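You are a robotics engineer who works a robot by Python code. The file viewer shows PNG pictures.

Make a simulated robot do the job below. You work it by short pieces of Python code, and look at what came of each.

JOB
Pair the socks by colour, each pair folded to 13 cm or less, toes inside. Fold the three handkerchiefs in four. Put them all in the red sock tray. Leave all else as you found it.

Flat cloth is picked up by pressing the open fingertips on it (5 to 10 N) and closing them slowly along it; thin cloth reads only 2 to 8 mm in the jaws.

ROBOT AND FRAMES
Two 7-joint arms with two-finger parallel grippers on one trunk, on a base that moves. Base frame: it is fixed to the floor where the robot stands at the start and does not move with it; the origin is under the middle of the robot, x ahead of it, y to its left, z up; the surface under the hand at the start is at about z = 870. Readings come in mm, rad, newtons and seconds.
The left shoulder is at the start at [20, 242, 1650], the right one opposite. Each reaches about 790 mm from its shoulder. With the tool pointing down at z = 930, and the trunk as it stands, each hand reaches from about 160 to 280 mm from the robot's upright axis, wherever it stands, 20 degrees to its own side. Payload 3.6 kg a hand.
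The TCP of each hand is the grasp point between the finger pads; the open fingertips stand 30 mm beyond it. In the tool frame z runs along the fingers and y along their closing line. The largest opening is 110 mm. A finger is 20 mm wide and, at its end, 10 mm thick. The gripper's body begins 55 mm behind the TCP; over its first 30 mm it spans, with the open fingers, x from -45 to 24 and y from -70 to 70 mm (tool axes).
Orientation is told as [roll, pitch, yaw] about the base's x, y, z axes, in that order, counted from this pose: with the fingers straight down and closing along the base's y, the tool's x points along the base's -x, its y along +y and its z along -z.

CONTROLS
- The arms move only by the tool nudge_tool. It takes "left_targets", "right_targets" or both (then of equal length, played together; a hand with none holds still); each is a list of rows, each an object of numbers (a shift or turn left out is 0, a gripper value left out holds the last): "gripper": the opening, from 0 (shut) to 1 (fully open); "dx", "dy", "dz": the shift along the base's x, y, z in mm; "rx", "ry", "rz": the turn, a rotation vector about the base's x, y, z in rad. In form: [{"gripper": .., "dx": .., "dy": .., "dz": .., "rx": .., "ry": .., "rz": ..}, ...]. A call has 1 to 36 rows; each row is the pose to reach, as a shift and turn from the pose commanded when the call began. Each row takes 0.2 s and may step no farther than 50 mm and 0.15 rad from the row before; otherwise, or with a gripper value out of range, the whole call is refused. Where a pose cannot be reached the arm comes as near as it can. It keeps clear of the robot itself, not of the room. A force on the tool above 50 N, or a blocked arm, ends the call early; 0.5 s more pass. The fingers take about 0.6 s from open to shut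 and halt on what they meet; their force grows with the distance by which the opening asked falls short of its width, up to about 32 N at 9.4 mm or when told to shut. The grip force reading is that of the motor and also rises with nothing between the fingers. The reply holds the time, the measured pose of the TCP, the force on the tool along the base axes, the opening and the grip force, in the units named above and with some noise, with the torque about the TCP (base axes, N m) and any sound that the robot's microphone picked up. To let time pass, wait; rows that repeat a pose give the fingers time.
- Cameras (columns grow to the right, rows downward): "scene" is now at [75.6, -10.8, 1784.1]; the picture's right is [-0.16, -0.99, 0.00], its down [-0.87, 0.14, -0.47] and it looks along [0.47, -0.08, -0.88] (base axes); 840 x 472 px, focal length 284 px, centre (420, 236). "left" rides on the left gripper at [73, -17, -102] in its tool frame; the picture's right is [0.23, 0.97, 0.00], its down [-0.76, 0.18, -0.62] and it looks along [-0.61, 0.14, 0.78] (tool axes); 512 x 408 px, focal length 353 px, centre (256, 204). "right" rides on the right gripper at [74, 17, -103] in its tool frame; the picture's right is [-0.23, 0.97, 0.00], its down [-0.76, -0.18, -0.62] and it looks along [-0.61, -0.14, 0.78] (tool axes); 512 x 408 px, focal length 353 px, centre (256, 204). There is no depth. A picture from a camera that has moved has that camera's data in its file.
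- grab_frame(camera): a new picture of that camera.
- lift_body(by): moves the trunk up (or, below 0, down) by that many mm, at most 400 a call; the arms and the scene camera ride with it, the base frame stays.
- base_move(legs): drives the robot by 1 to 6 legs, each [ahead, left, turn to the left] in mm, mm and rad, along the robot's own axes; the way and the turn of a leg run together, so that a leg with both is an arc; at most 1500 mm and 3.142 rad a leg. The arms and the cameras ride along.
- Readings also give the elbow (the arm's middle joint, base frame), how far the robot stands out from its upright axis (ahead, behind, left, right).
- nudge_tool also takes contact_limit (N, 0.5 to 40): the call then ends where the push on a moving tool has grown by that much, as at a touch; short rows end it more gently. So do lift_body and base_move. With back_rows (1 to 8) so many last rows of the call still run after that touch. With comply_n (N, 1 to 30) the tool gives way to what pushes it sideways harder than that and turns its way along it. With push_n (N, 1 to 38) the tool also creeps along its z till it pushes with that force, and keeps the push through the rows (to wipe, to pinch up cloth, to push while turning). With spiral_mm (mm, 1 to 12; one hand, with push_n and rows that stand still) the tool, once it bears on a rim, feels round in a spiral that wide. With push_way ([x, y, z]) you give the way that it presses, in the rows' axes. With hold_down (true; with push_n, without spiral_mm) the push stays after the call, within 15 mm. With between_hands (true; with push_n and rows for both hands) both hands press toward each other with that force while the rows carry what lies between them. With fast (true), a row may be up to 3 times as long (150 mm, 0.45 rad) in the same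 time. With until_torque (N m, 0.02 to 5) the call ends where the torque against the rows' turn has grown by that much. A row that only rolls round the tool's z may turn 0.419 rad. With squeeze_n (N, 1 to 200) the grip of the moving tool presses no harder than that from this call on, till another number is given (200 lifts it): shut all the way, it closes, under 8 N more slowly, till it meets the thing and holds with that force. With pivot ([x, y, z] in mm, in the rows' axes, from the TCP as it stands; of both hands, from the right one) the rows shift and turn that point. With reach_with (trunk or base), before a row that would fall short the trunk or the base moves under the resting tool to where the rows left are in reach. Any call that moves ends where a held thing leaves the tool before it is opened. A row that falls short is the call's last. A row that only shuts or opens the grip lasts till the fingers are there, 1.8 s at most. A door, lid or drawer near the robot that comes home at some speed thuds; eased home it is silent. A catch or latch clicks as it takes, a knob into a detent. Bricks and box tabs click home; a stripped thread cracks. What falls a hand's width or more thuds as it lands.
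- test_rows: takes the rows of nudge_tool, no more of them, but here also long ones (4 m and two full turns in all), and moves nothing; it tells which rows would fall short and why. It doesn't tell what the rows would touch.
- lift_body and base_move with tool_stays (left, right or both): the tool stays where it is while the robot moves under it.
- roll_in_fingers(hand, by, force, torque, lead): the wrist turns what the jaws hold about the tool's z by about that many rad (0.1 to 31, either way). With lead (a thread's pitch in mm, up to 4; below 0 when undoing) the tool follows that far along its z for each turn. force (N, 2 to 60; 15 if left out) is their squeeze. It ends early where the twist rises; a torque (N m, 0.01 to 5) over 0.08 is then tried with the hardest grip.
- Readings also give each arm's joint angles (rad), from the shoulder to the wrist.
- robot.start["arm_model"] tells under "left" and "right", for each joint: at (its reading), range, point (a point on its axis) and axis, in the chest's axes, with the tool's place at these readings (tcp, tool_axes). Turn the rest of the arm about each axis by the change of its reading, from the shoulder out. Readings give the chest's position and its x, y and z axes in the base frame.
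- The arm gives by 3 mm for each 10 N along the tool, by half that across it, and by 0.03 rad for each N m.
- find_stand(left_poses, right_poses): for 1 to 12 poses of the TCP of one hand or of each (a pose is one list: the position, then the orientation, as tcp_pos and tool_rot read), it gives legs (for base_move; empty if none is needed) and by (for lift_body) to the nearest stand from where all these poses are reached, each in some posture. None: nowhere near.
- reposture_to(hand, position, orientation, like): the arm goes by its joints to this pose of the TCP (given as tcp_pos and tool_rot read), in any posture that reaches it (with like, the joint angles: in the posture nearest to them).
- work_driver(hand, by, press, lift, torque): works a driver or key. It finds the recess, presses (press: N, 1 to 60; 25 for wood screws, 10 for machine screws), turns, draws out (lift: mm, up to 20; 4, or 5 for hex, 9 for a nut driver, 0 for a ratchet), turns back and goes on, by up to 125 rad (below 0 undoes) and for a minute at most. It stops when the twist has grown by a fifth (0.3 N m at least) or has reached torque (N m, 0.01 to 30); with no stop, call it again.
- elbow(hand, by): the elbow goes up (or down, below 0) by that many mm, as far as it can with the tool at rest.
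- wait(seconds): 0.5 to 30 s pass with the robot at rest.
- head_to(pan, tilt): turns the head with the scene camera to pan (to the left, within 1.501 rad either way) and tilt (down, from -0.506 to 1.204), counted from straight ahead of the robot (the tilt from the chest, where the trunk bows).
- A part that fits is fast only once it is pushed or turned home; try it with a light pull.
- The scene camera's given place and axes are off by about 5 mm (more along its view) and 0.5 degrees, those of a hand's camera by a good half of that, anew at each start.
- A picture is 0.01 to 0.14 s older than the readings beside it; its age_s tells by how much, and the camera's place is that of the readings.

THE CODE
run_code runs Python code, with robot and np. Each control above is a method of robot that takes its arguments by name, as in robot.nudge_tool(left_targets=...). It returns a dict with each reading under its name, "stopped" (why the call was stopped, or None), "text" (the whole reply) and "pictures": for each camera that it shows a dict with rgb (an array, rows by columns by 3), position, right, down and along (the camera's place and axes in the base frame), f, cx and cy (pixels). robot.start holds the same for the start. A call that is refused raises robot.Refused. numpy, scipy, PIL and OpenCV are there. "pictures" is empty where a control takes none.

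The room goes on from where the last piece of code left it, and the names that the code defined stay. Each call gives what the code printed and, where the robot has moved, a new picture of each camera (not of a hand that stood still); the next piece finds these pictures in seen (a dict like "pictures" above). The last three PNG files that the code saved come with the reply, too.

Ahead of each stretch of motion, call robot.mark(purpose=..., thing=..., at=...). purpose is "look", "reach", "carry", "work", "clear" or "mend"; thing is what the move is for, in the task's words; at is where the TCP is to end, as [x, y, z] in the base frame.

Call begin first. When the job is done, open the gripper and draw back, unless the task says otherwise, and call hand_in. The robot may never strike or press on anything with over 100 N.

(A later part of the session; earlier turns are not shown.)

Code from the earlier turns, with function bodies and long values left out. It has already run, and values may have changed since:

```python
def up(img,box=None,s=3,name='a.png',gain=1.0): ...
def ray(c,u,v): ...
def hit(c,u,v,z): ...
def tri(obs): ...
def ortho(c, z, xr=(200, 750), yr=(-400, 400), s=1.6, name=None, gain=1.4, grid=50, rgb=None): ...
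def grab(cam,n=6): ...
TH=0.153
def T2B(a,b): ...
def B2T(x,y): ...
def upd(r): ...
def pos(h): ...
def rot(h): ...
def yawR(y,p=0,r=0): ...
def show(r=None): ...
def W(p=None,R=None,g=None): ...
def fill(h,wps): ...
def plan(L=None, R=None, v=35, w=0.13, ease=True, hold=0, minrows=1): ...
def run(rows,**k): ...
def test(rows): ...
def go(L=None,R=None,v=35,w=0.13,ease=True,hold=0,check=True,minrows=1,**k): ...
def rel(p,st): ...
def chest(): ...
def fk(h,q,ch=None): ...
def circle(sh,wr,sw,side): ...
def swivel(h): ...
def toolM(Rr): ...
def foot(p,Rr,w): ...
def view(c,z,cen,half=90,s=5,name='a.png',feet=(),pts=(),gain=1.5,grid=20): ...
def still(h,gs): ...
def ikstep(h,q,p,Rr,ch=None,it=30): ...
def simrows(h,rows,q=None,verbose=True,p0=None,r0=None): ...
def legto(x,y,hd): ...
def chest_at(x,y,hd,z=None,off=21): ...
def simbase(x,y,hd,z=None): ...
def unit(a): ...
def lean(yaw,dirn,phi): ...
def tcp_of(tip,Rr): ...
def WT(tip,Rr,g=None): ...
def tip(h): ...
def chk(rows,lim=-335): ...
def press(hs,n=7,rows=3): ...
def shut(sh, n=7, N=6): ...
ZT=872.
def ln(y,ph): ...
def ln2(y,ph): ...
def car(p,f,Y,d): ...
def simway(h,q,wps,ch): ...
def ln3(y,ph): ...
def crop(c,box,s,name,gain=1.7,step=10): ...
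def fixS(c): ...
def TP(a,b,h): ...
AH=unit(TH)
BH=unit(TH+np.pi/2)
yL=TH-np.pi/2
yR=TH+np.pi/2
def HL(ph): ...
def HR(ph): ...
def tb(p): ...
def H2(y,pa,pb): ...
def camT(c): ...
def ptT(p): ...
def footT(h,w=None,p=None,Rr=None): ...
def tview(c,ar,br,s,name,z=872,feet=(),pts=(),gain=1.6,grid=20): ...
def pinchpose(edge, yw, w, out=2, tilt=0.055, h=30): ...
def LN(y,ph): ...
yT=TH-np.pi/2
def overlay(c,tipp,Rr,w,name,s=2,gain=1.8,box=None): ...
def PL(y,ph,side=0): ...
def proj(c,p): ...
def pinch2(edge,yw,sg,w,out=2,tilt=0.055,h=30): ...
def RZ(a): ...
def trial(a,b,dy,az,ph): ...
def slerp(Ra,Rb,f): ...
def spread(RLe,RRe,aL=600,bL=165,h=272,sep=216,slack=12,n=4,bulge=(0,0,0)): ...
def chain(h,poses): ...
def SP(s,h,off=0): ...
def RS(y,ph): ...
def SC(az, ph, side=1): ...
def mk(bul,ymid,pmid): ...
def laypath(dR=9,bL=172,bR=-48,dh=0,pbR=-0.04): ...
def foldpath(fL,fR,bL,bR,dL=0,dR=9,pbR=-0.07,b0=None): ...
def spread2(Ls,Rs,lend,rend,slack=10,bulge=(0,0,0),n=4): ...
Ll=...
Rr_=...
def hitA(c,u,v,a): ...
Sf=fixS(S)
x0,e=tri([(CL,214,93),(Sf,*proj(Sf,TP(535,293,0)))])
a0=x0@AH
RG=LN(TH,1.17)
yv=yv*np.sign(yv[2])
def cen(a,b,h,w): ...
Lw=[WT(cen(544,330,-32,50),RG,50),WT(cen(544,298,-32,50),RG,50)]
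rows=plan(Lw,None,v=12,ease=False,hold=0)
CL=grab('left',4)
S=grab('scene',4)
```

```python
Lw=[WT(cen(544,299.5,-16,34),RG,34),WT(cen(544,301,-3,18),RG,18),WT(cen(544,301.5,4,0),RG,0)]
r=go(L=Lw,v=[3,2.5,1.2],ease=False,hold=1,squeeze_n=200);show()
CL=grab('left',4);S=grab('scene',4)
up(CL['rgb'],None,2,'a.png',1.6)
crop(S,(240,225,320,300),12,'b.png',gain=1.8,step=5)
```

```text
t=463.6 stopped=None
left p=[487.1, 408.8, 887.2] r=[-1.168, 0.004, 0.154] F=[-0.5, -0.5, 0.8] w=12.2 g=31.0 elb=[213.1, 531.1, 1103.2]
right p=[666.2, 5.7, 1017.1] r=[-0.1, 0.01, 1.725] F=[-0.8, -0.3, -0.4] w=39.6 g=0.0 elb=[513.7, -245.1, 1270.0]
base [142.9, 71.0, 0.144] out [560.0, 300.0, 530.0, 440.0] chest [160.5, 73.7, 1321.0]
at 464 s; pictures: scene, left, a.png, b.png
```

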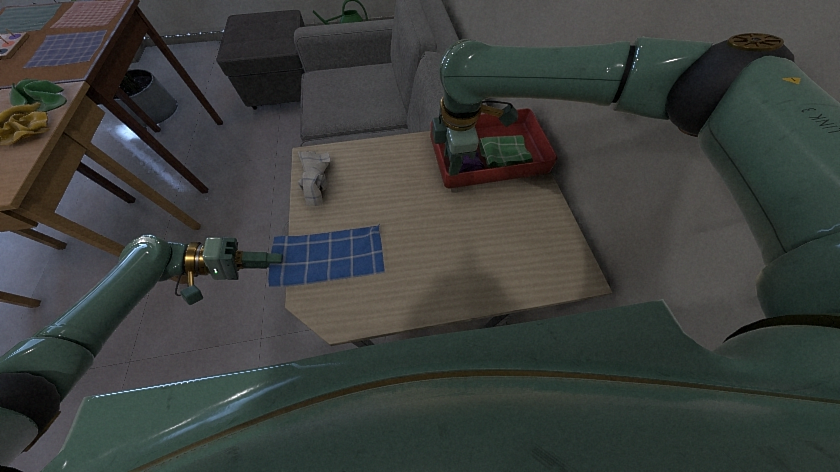

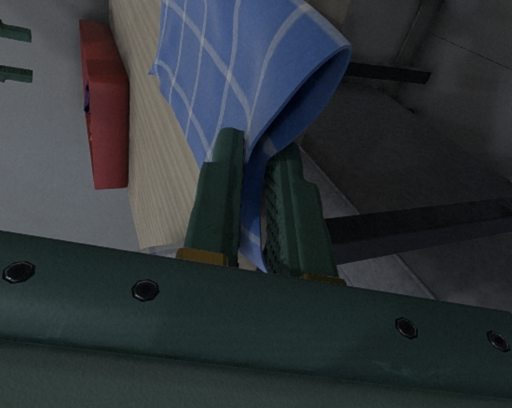

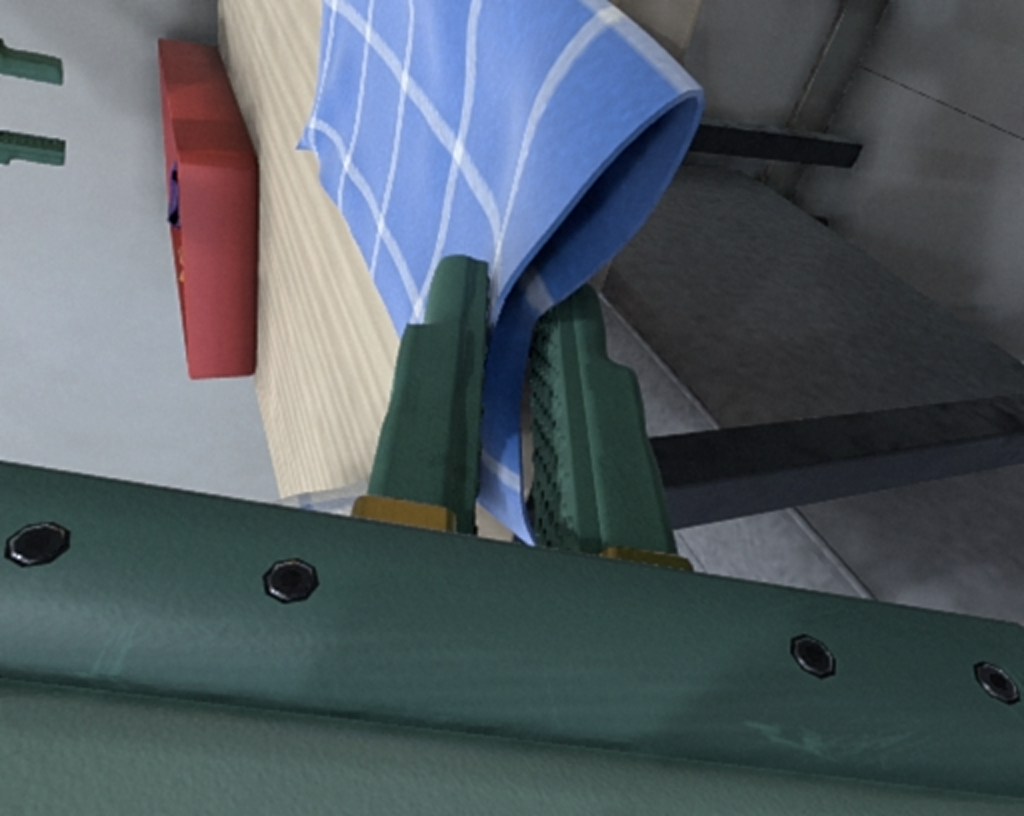

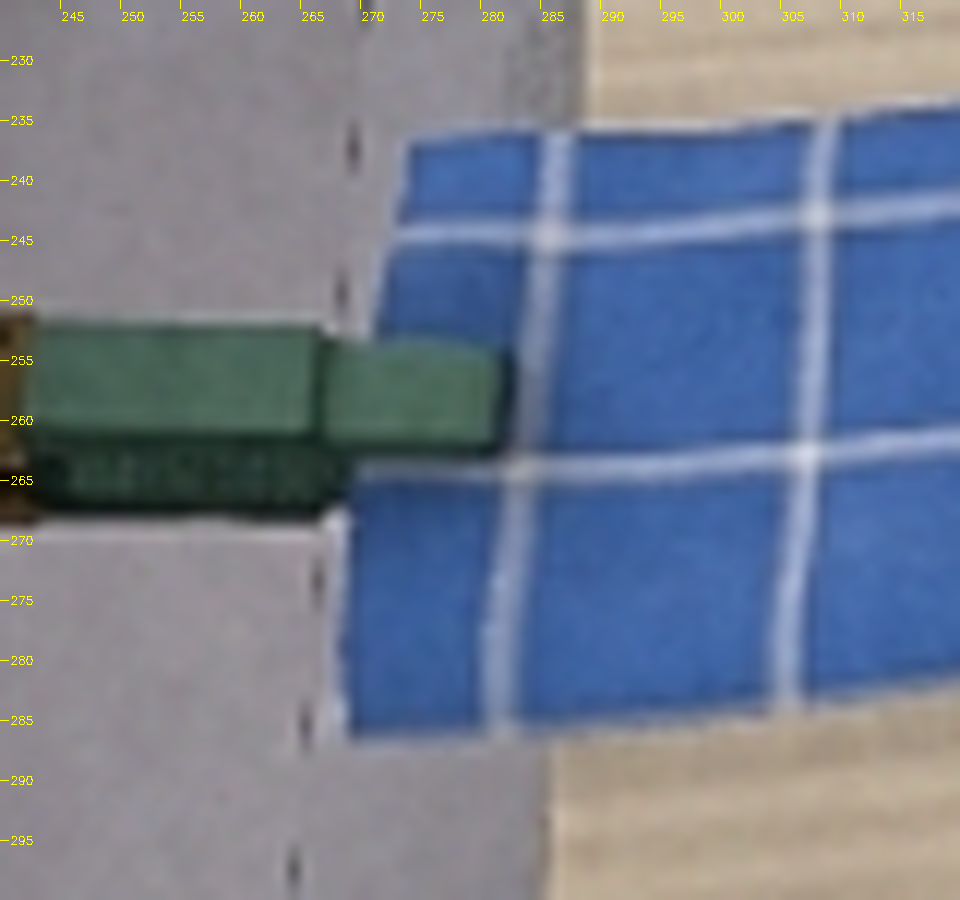

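```python
t0=tip('left');print(tb(t0))
Sf=fixS(S);print(tb(hit(Sf,381,226,ZT+3)),tb(hit(Sf,384.5,271.5,ZT+4)))
Lw=[WT(TP(543,298,20),LN(TH,1.08),0),WT(TP(542,287,42),LN(TH,.88)),WT(TP(541,266,68),LN(TH,.62)),WT(TP(541,238,88),LN(TH,.32))]
rows=plan(Lw,None,v=[8,12,15,16],ease=False,hold=0);assert chk(rows)
robot.mark(purpose='work',thing='blue handkerchief: second fold',at=[float(x) for x in tcp_of(TP(540,100,13),LN(TH,-.35))])
r=run(rows,squeeze_n=200);show()
CL=grab('left',4);S=grab('scene',4)
up(CL['rgb'],None,2,'a.png',1.6)
crop(S,(250,200,400,300),7,'b.png',gain=1.8,step=10)
```

```text
[544. 302.   3.]
[597.  75.   3.] [481.  79.   4.]
t=466.3 stopped=None
left p=[497.7, 325.9, 988.9] r=[-0.318, -0.002, 0.152] F=[-0.4, -0.4, 0.2] w=11.0 g=26.9 elb=[260.0, 564.1, 1168.0]
right p=[666.4, 5.6, 1016.9] r=[-0.1, 0.01, 1.725] F=[-0.8, -0.5, -0.5] w=39.6 g=0.0 elb=[513.7, -245.1, 1270.0]
base [142.9, 71.0, 0.144] out [560.0, 300.0, 550.0, 440.0] chest [160.8, 73.6, 1320.9]
at 467 s; pictures: scene, left, a.png, b.png
```

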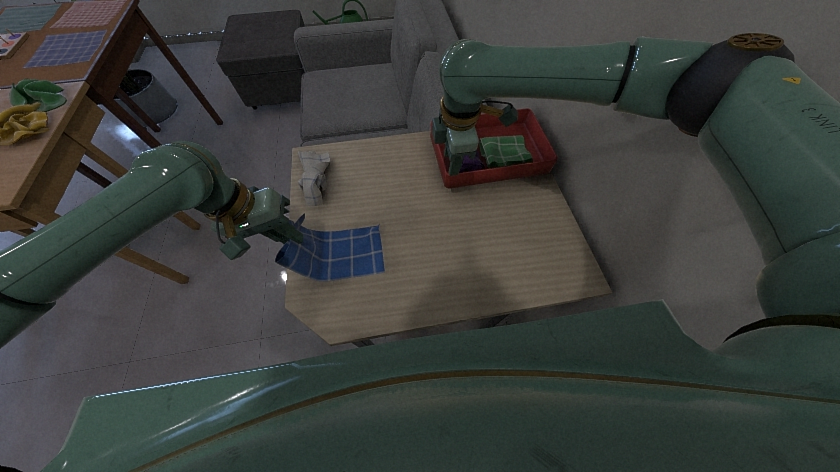

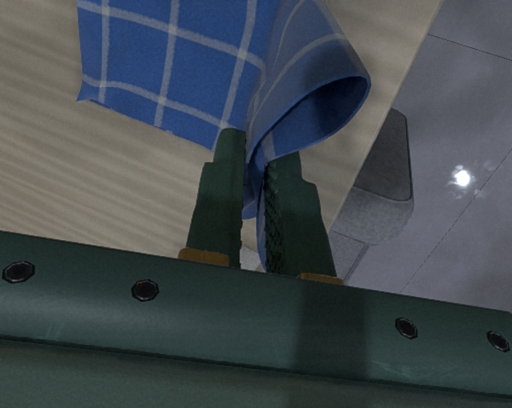

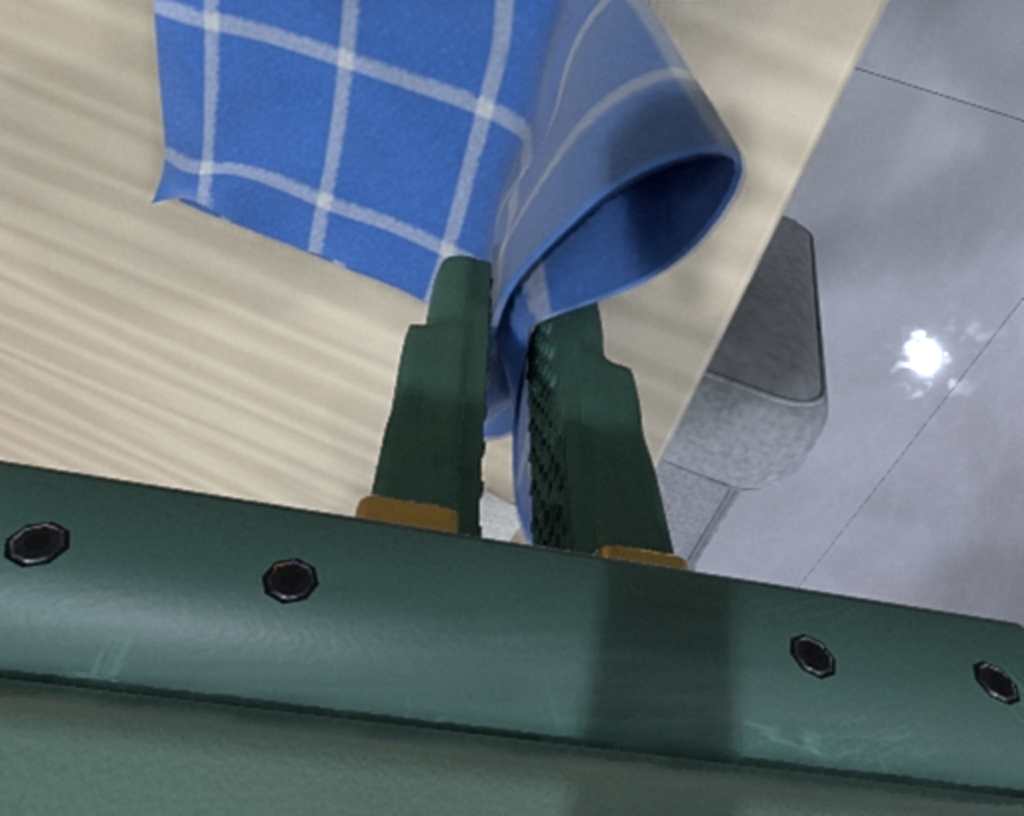

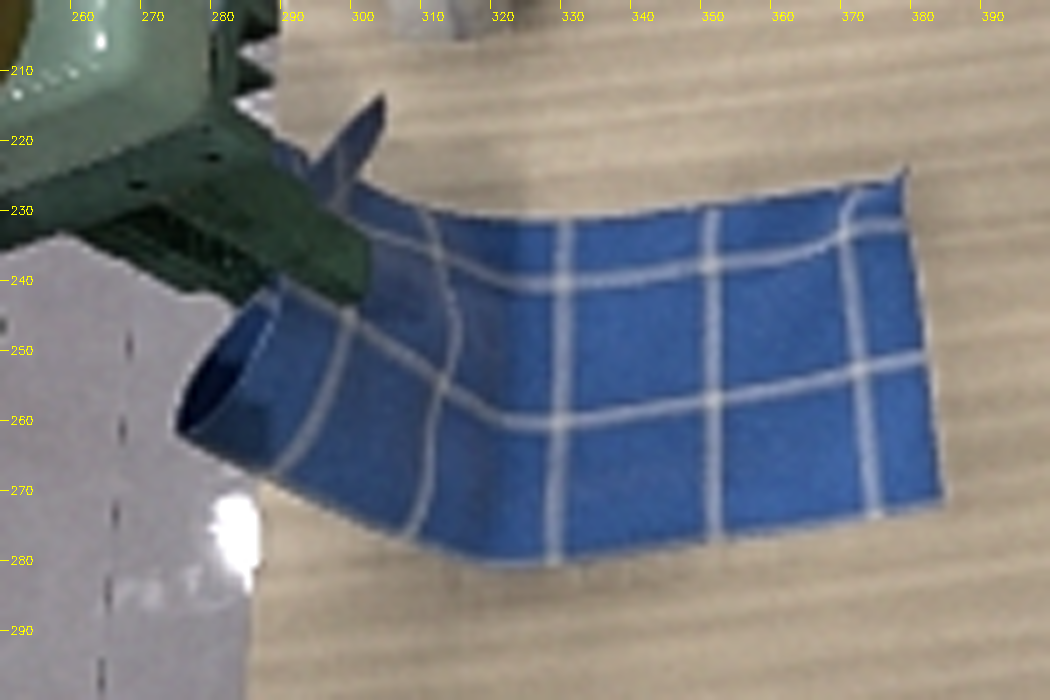

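```python
Lw=[WT(TP(540,200,94),LN(TH,.08)),WT(TP(539,168,70),LN(TH,-.08)),WT(TP(539,141,47),LN(TH,-.2)),WT(TP(539,124,33),LN(TH,-.27))]
rows=plan(Lw,None,v=15,ease=True,hold=0);assert chk(rows)
r=run(rows);show()
CL=grab('left',4);S=grab('scene',4)
up(CL['rgb'],None,2,'a.png',1.6)
crop(S,(310,200,410,290),10,'b.png',gain=1.9,step=10)
```

```text
t=469.6 stopped=None
left p=[514.6, 197.8, 933.5] r=[0.27, -0.002, 0.152] F=[-0.1, 0.2, 0.3] w=10.8 g=26.2 elb=[391.9, 404.0, 1151.0]
right p=[666.3, 5.6, 1017.0] r=[-0.1, 0.01, 1.725] F=[-0.9, -0.5, -0.5] w=39.6 g=0.0 elb=[512.9, -244.0, 1270.1]
base [142.9, 71.0, 0.144] out [560.0, 300.0, 350.0, 440.0] chest [160.3, 73.6, 1322.0]
at 470 s; pictures: scene, left, a.png, b.png
```

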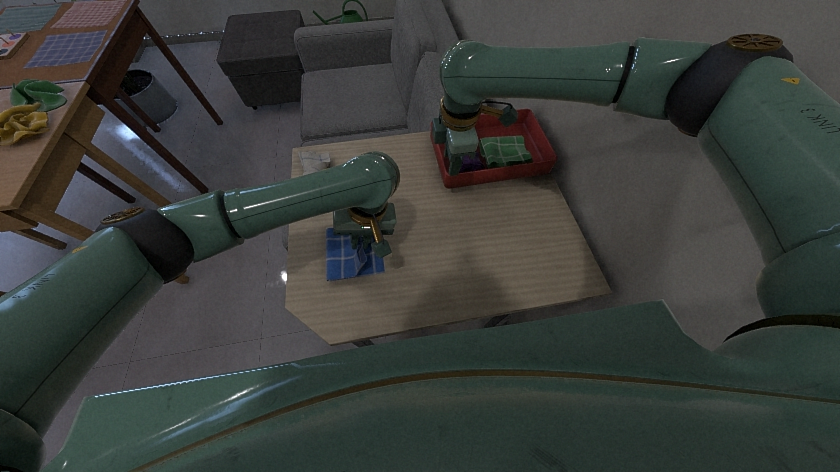

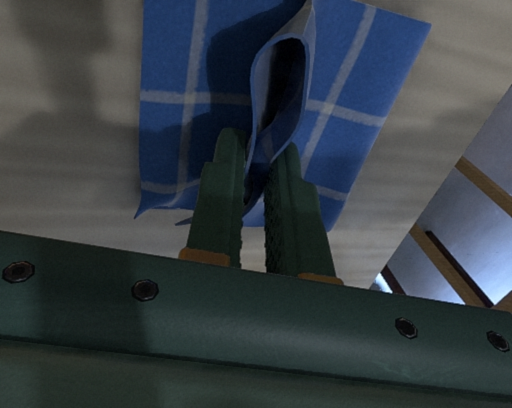

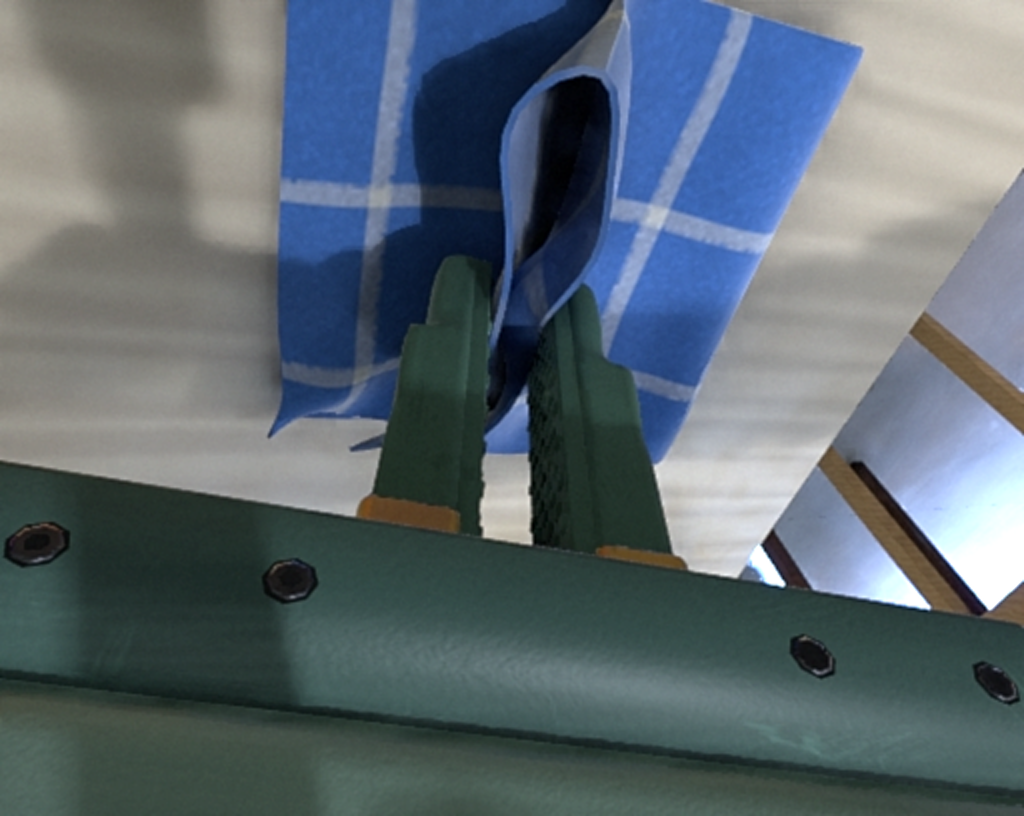

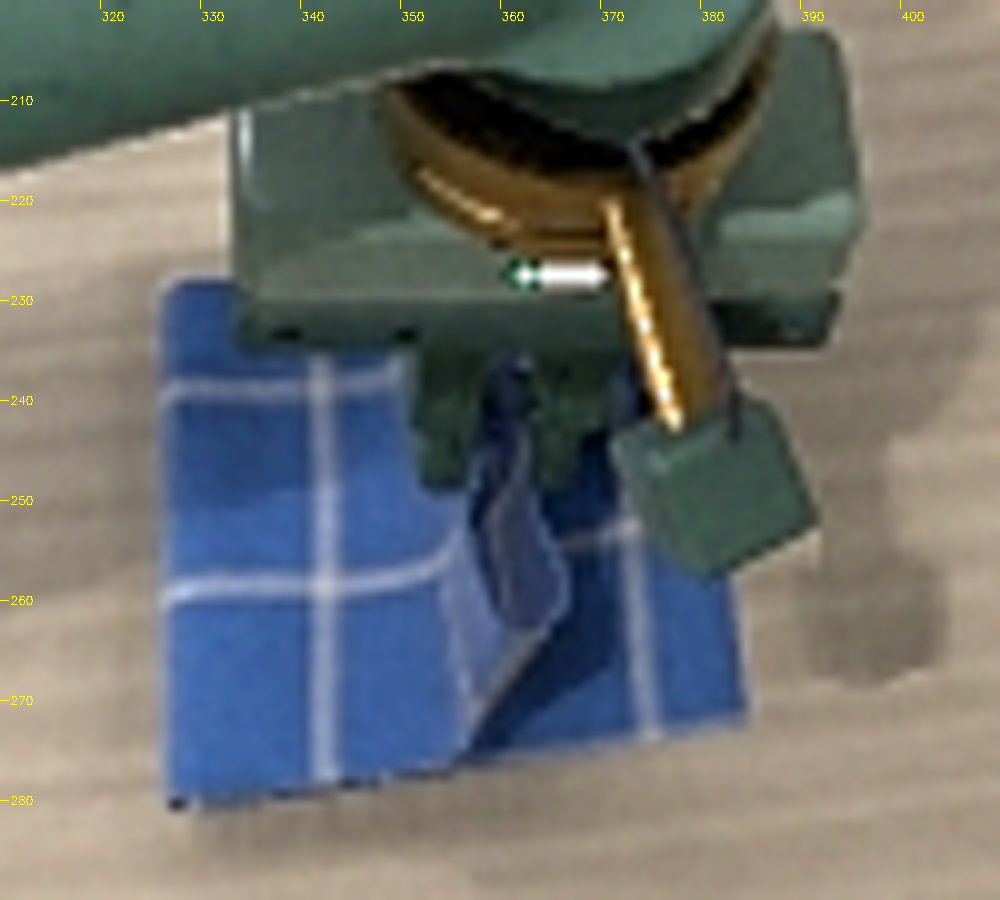

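```python
Lw=[WT(TP(539,110,22),LN(TH,-.35)),WT(TP(539,101,15),LN(TH,-.42),0)]
rows=plan(Lw,None,v=9,ease=False,hold=0);assert chk(rows)
r=run(rows);show()
CL=grab('left',4);S=grab('scene',4)
up(CL['rgb'],None,2,'a.png',1.6)
tview(fixS(S),(440,660),(10,270),3.6,'b.png',gain=1.8)
```

```text
t=470.9 stopped=None
left p=[519.4, 169.4, 914.0] r=[0.421, 0.002, 0.154] F=[-0.1, -0.1, 0.1] w=10.8 g=26.5 elb=[404.9, 345.9, 1150.9]
right p=[666.3, 5.6, 1017.1] r=[-0.101, 0.01, 1.725] F=[-0.8, -0.6, -0.7] w=39.6 g=0.0 elb=[512.9, -244.0, 1270.1]
base [142.9, 71.0, 0.144] out [560.0, 300.0, 300.0, 440.0] chest [160.3, 73.5, 1322.0]
at 471 s; pictures: scene, left, a.png, b.png
```

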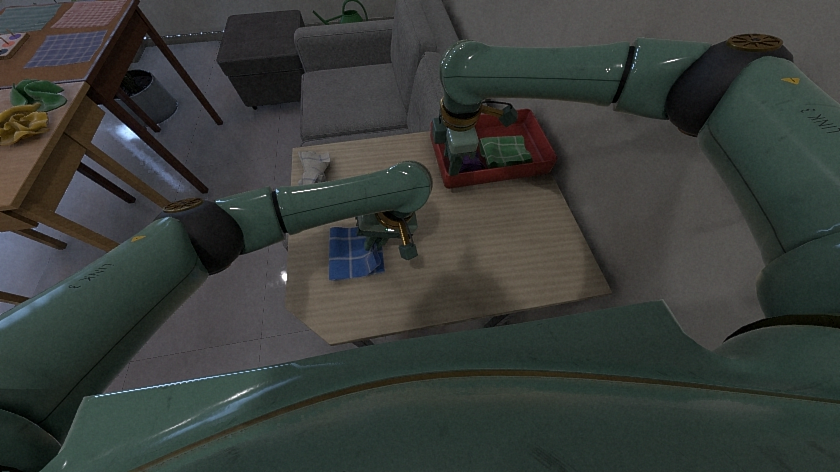

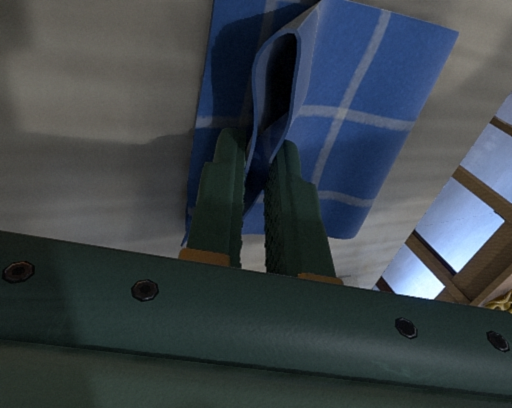

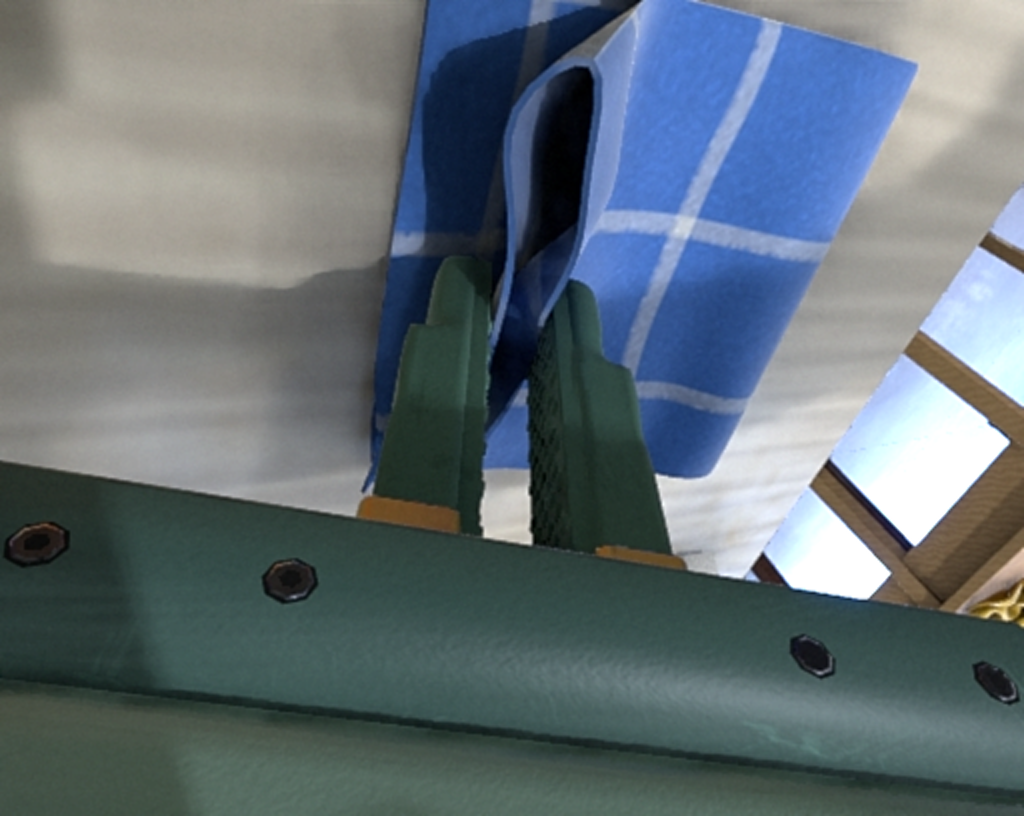

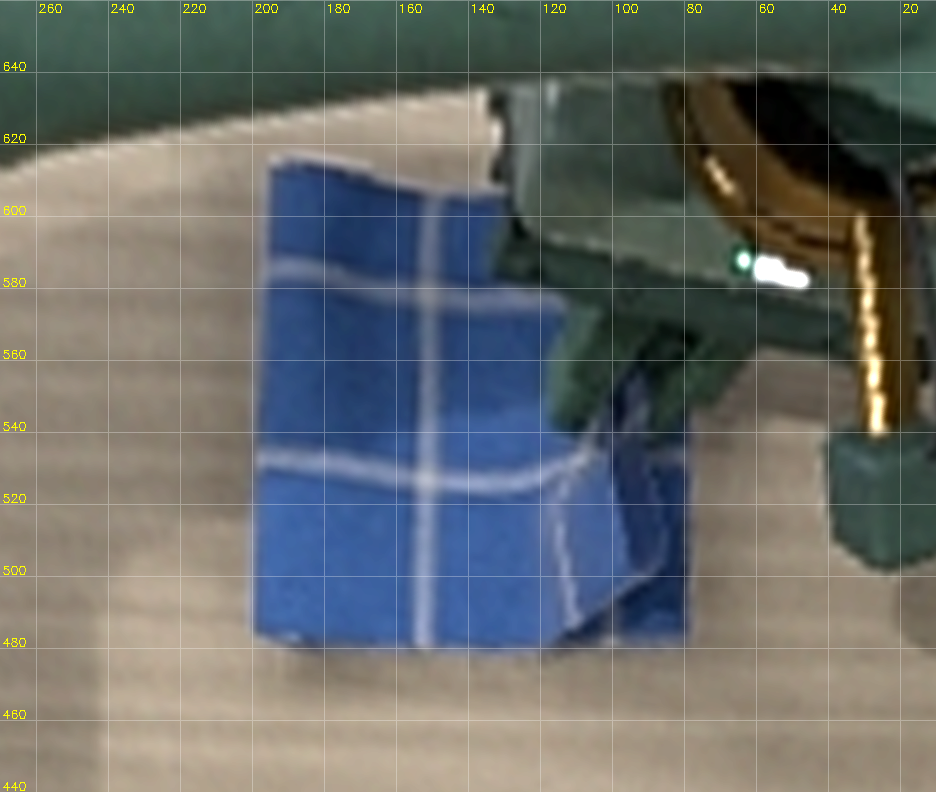

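```python
pp,Rp,d=pinch2((606,138),yR,1,44,out=3,tilt=.03,h=48)
RLp=H2(TH,0.12,-0.15)
Lw=[WT(TP(539,100,16),LN(TH,-.42),22),WT(TP(539,78,18),LN(TH,-.36),22),WT(TP(539,62,27),LN(TH,-.3),22),WT(TP(545,70,70),LN(TH,-.2),26),WT(TP(590,190,110),LN(TH,0),30),WT(TP(660,285,105),RLp,32),WT(TP(688,305,92),RLp,32)]
r0=tip('right');Rr0=rot('right')
Rw=[WT(r0,Rr0)]*4+[WT(TP(658,-75,113),Rr0),WT(TP(622,50,88),slerp(Rr0,Rp,.5),44),WT(pp,Rp,44)]
rows=plan(Lw,Rw,v=[1,9,12,25,34,34,26],ease=False,hold=1);print(len(rows['left_targets']));assert chk(rows)
robot.mark(purpose='reach',thing='folded blue handkerchief',at=[float(x) for x in Rw[-1][0]])
r=run(rows);show()
CL=grab('left',5);S=grab('scene',4);CR=grab('right',4)
up(CL['rgb'],None,2,'a.png',1.4)
tview(fixS(S),(440,660),(10,270),3.6,'b.png',gain=1.8)
p2,R2,d=pinch2((606,138),yR,1,44,out=3,tilt=.03,h=3)
overlay(CR,p2,R2,44,'c.png',gain=1.6)
```

```text
20
right pred elbow end [ 485.  -39. 1221.] min b -320 max err 0.0 q [ 1.3  -0.17 -1.74  1.    1.85 -1.57  0.11]
t=475.3 stopped=None
left p=[628.6, 409.9, 994.0] r=[-0.153, -0.117, 0.166] F=[-0.4, -0.2, 0.5] w=30.6 g=0.1 elb=[326.2, 521.9, 1171.0]
right p=[559.9, 226.0, 950.4] r=[0.029, -0.005, 1.724] F=[-0.5, -0.3, -0.2] w=42.6 g=0.1 elb=[486.0, -42.2, 1218.0]
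base [142.9, 70.9, 0.144] out [570.0, 300.0, 500.0, 300.0] chest [160.3, 73.5, 1321.5]
at 475 s; pictures: scene, right, left, a.png, b.png, c.png
```

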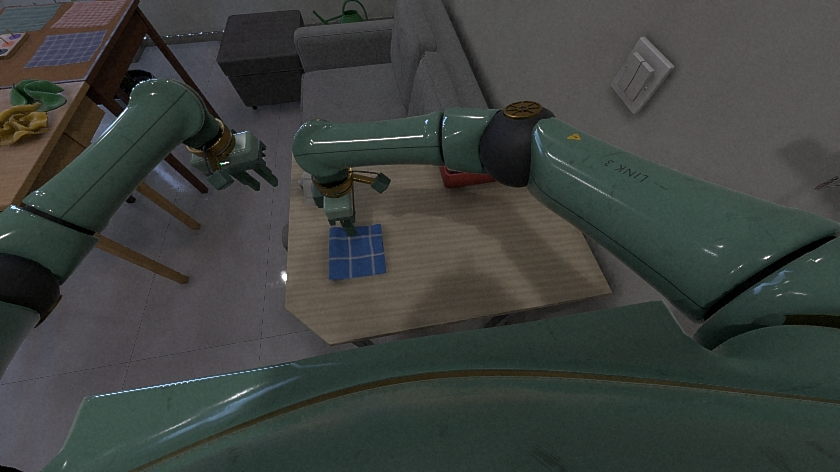

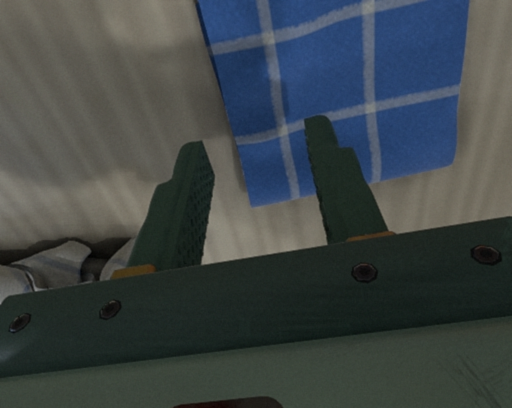

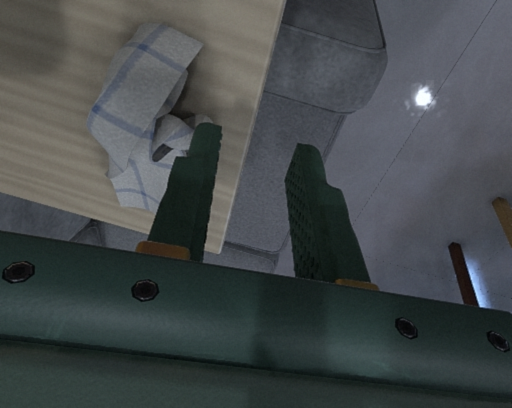

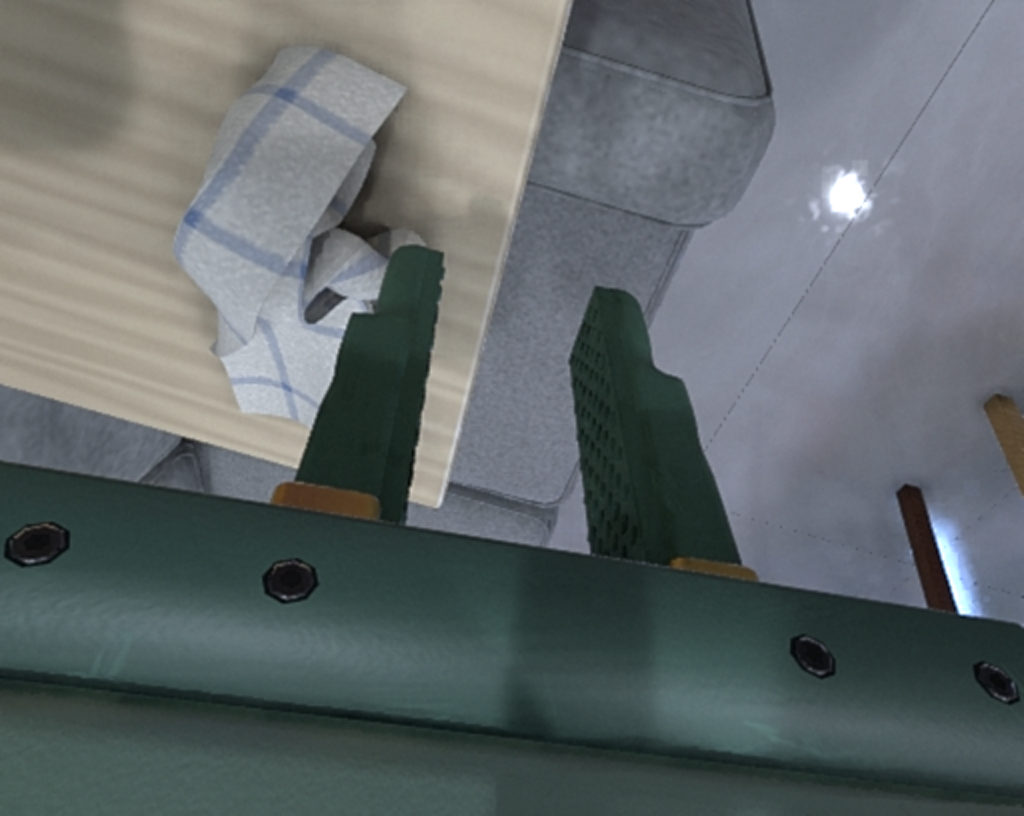

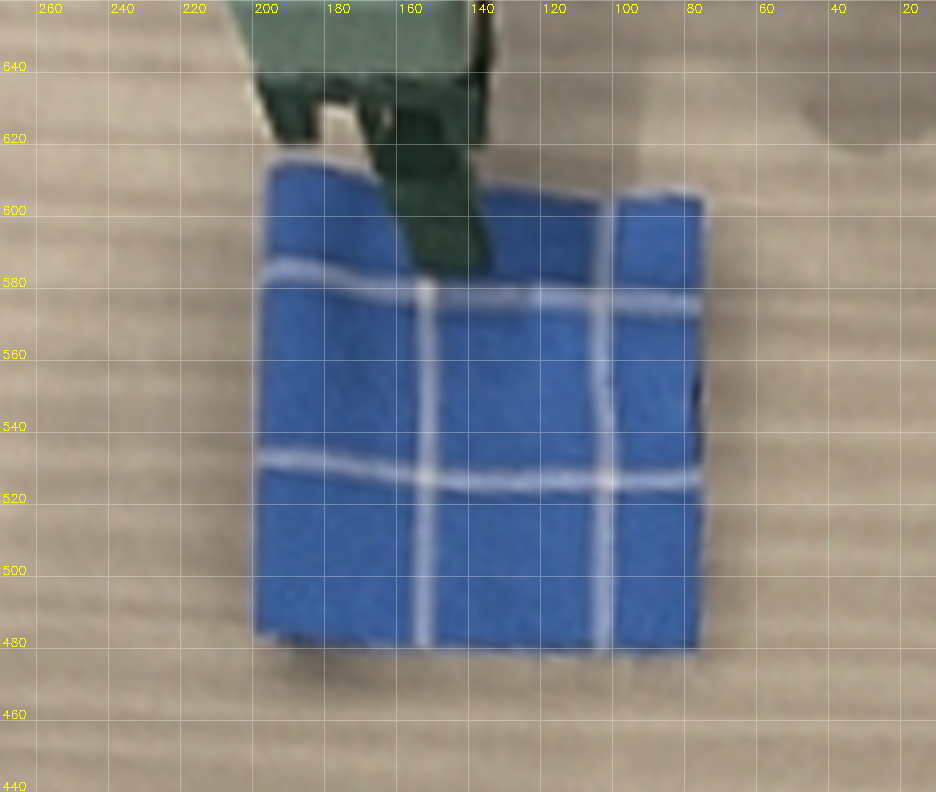

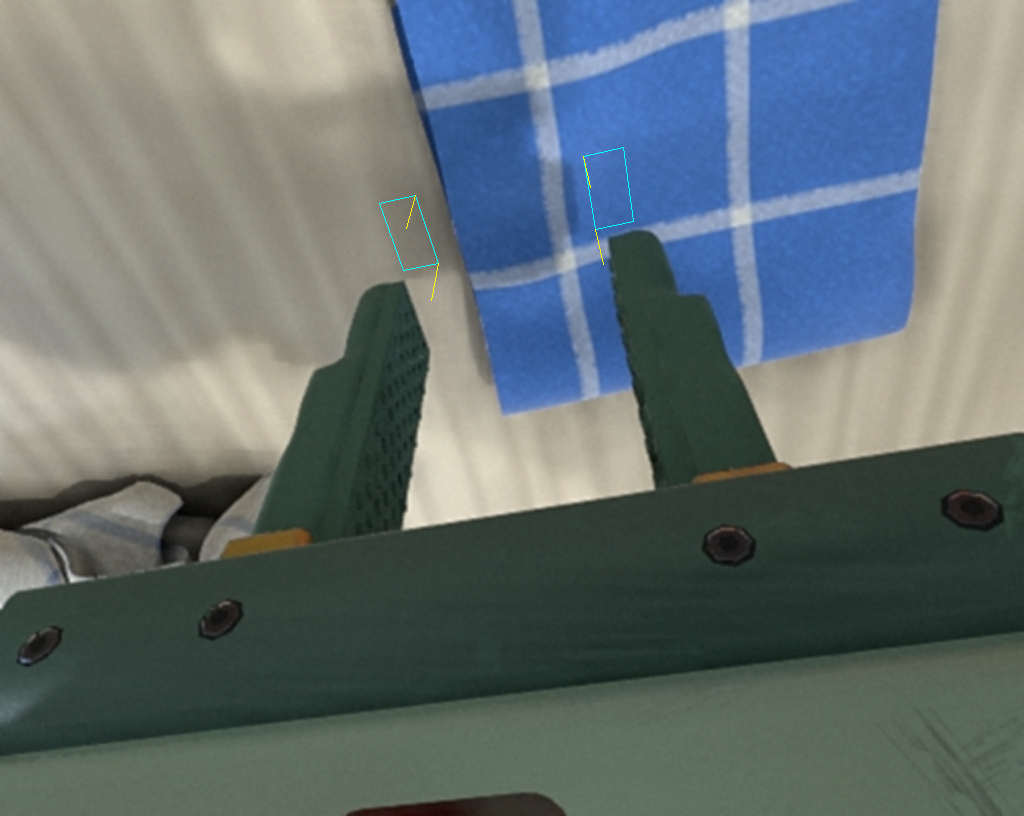

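```python
GL2=grab('left',8)
for px in [(207,40),(227,110),(245,175)]: print(tb(hit(CR,*px,ZT+3)),tb(hit(CR,*px,ZT+8)))
p2,R2,d=pinch2((602,138),yR-0.02,1,44,out=3,tilt=.04,h=7)
robot.mark(purpose='reach',thing='folded blue handkerchief',at=[float(x) for x in tcp_of(p2,R2)])
r=go(R=[WT(p2,R2,44)],v=16)
press(['right'])
shut({'right':d*15},N=7)
show()
CR=grab('right',3);S=grab('scene',4)
up(CR['rgb'],None,2,'a.png',1.5)
crop(S,(310,200,410,290),10,'b.png',gain=1.9,step=10)
```

```text
[601. 102.   3.] [600. 100.   8.]
[601. 137.   3.] [600. 135.   8.]
[602. 179.   3.] [601. 176.   8.]
press [([556.2, 225.9, 902.5], [-0.3, -0.7, 4.4])] 477.4
shut [([542.9, 224.3, 903.1], [1.1, -0.1, 6.5], 8.5, 4.4)] 479.1
t=479.1 stopped=None
left p=[629.0, 410.3, 993.3] r=[-0.153, -0.117, 0.166] F=[-0.4, -0.1, 0.4] w=30.6 g=0.1 elb=[326.2, 521.9, 1171.0]
right p=[542.9, 224.3, 903.1] r=[0.04, -0.001, 1.702] F=[1.1, -0.1, 6.5] w=8.5 g=4.4 elb=[471.0, -35.9, 1190.0]
base [143.0, 71.0, 0.144] out [570.0, 300.0, 500.0, 300.0] chest [160.2, 73.7, 1321.5]
at 479 s; pictures: scene, right, a.png, b.png
```

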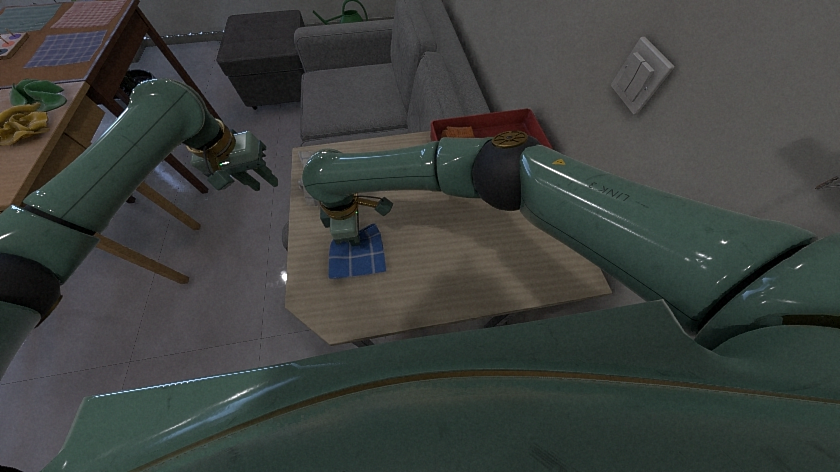

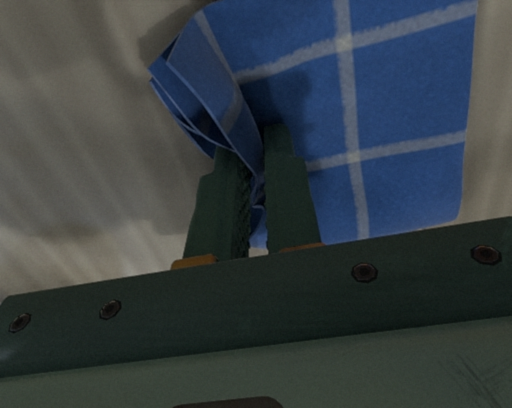

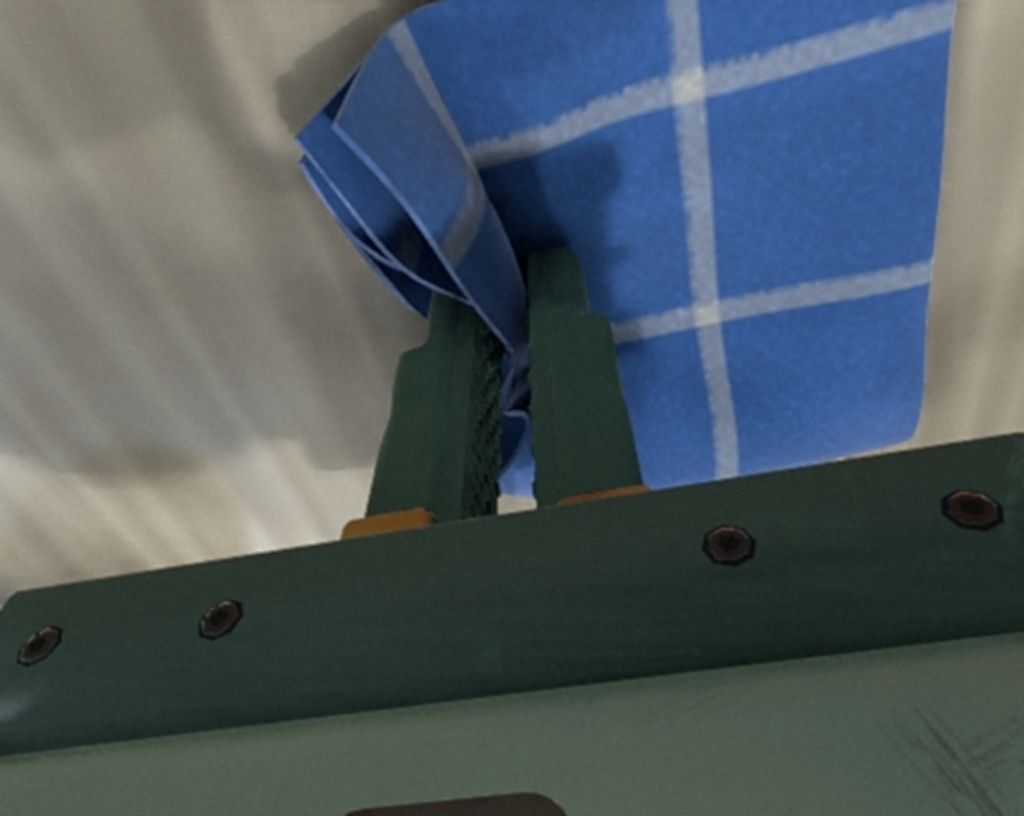

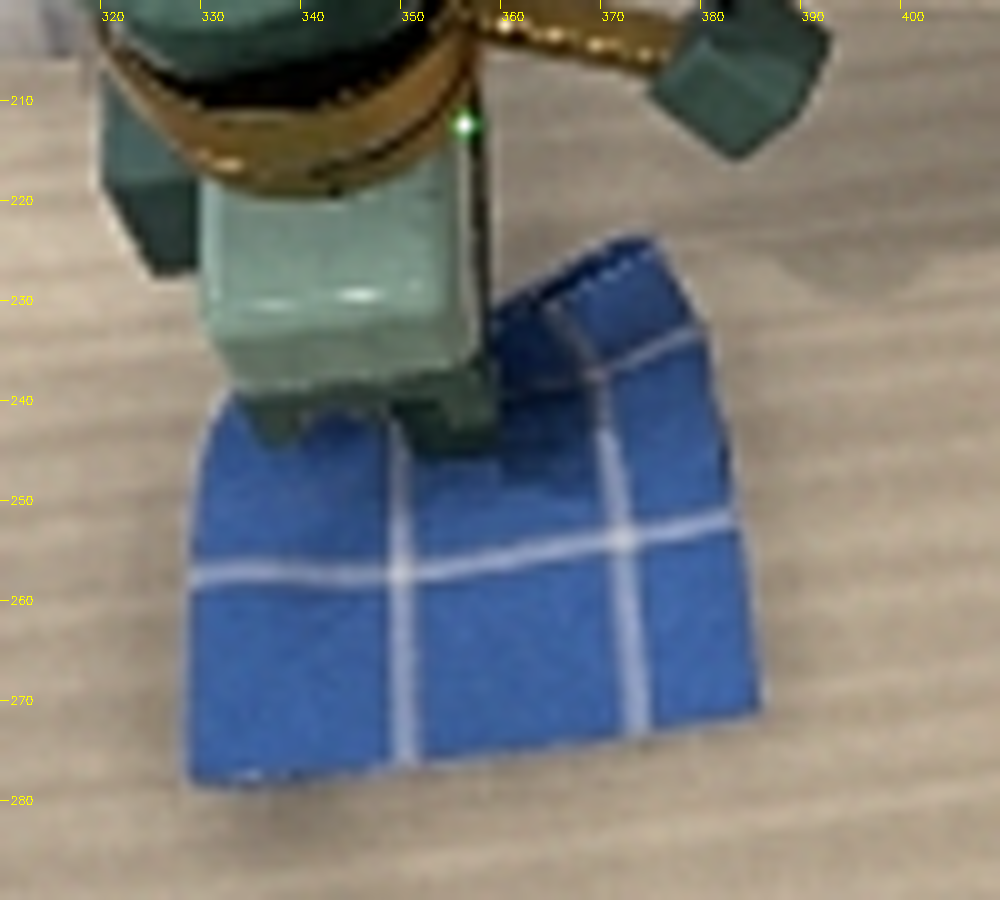

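```python
t0=tip('right');R0_=rot('right')
Rw=[WT(t0+[0,0,3],R0_,0),WT(t0+[0,0,9],R0_),WT(t0+[0,0,30]-AH*6,R0_),WT(t0+[0,0,66]-AH*22-BH*4,RZ(-.06)*R0_),WT(t0+[0,0,112]-AH*24-BH*25,RZ(-.3)*R0_)]
rows=plan(None,Rw,v=[1.5,4,12,20,25],ease=False,hold=0);assert chk(rows)
robot.mark(purpose='carry',thing='folded blue handkerchief to the tray',at=[float(x) for x in tcp_of(TP(762,-300,25),RS(yT,.24))])
r=run(rows,squeeze_n=200);show();print(swivel('right'))
CR=grab('right',3);S=grab('scene',4);CL=grab('left',2)
up(CR['rgb'],None,2,'a.png',1.5)
crop(S,(300,180,420,290),8,'b.png',gain=1.9,step=10)
```

```text
right pred elbow end [ 514.  -89. 1262.] min b -166 max err 0.0 q [ 1.45  0.   -1.74  1.44  1.95 -1.65  0.7 ]
t=481.8 stopped=None
left p=[629.0, 410.3, 993.3] r=[-0.153, -0.117, 0.166] F=[-0.2, -0.3, 0.8] w=30.6 g=0.0 elb=[326.2, 521.9, 1171.0]
right p=[521.0, 194.9, 1012.2] r=[0.038, 0.005, 1.402] F=[-0.8, -0.5, -0.4] w=3.9 g=25.0 elb=[514.0, -88.9, 1260.0]
base [142.9, 71.0, 0.144] out [570.0, 300.0, 500.0, 300.0] chest [160.3, 73.6, 1321.4]
(91, 1)
at 483 s; pictures: scene, right, a.png, b.png
```

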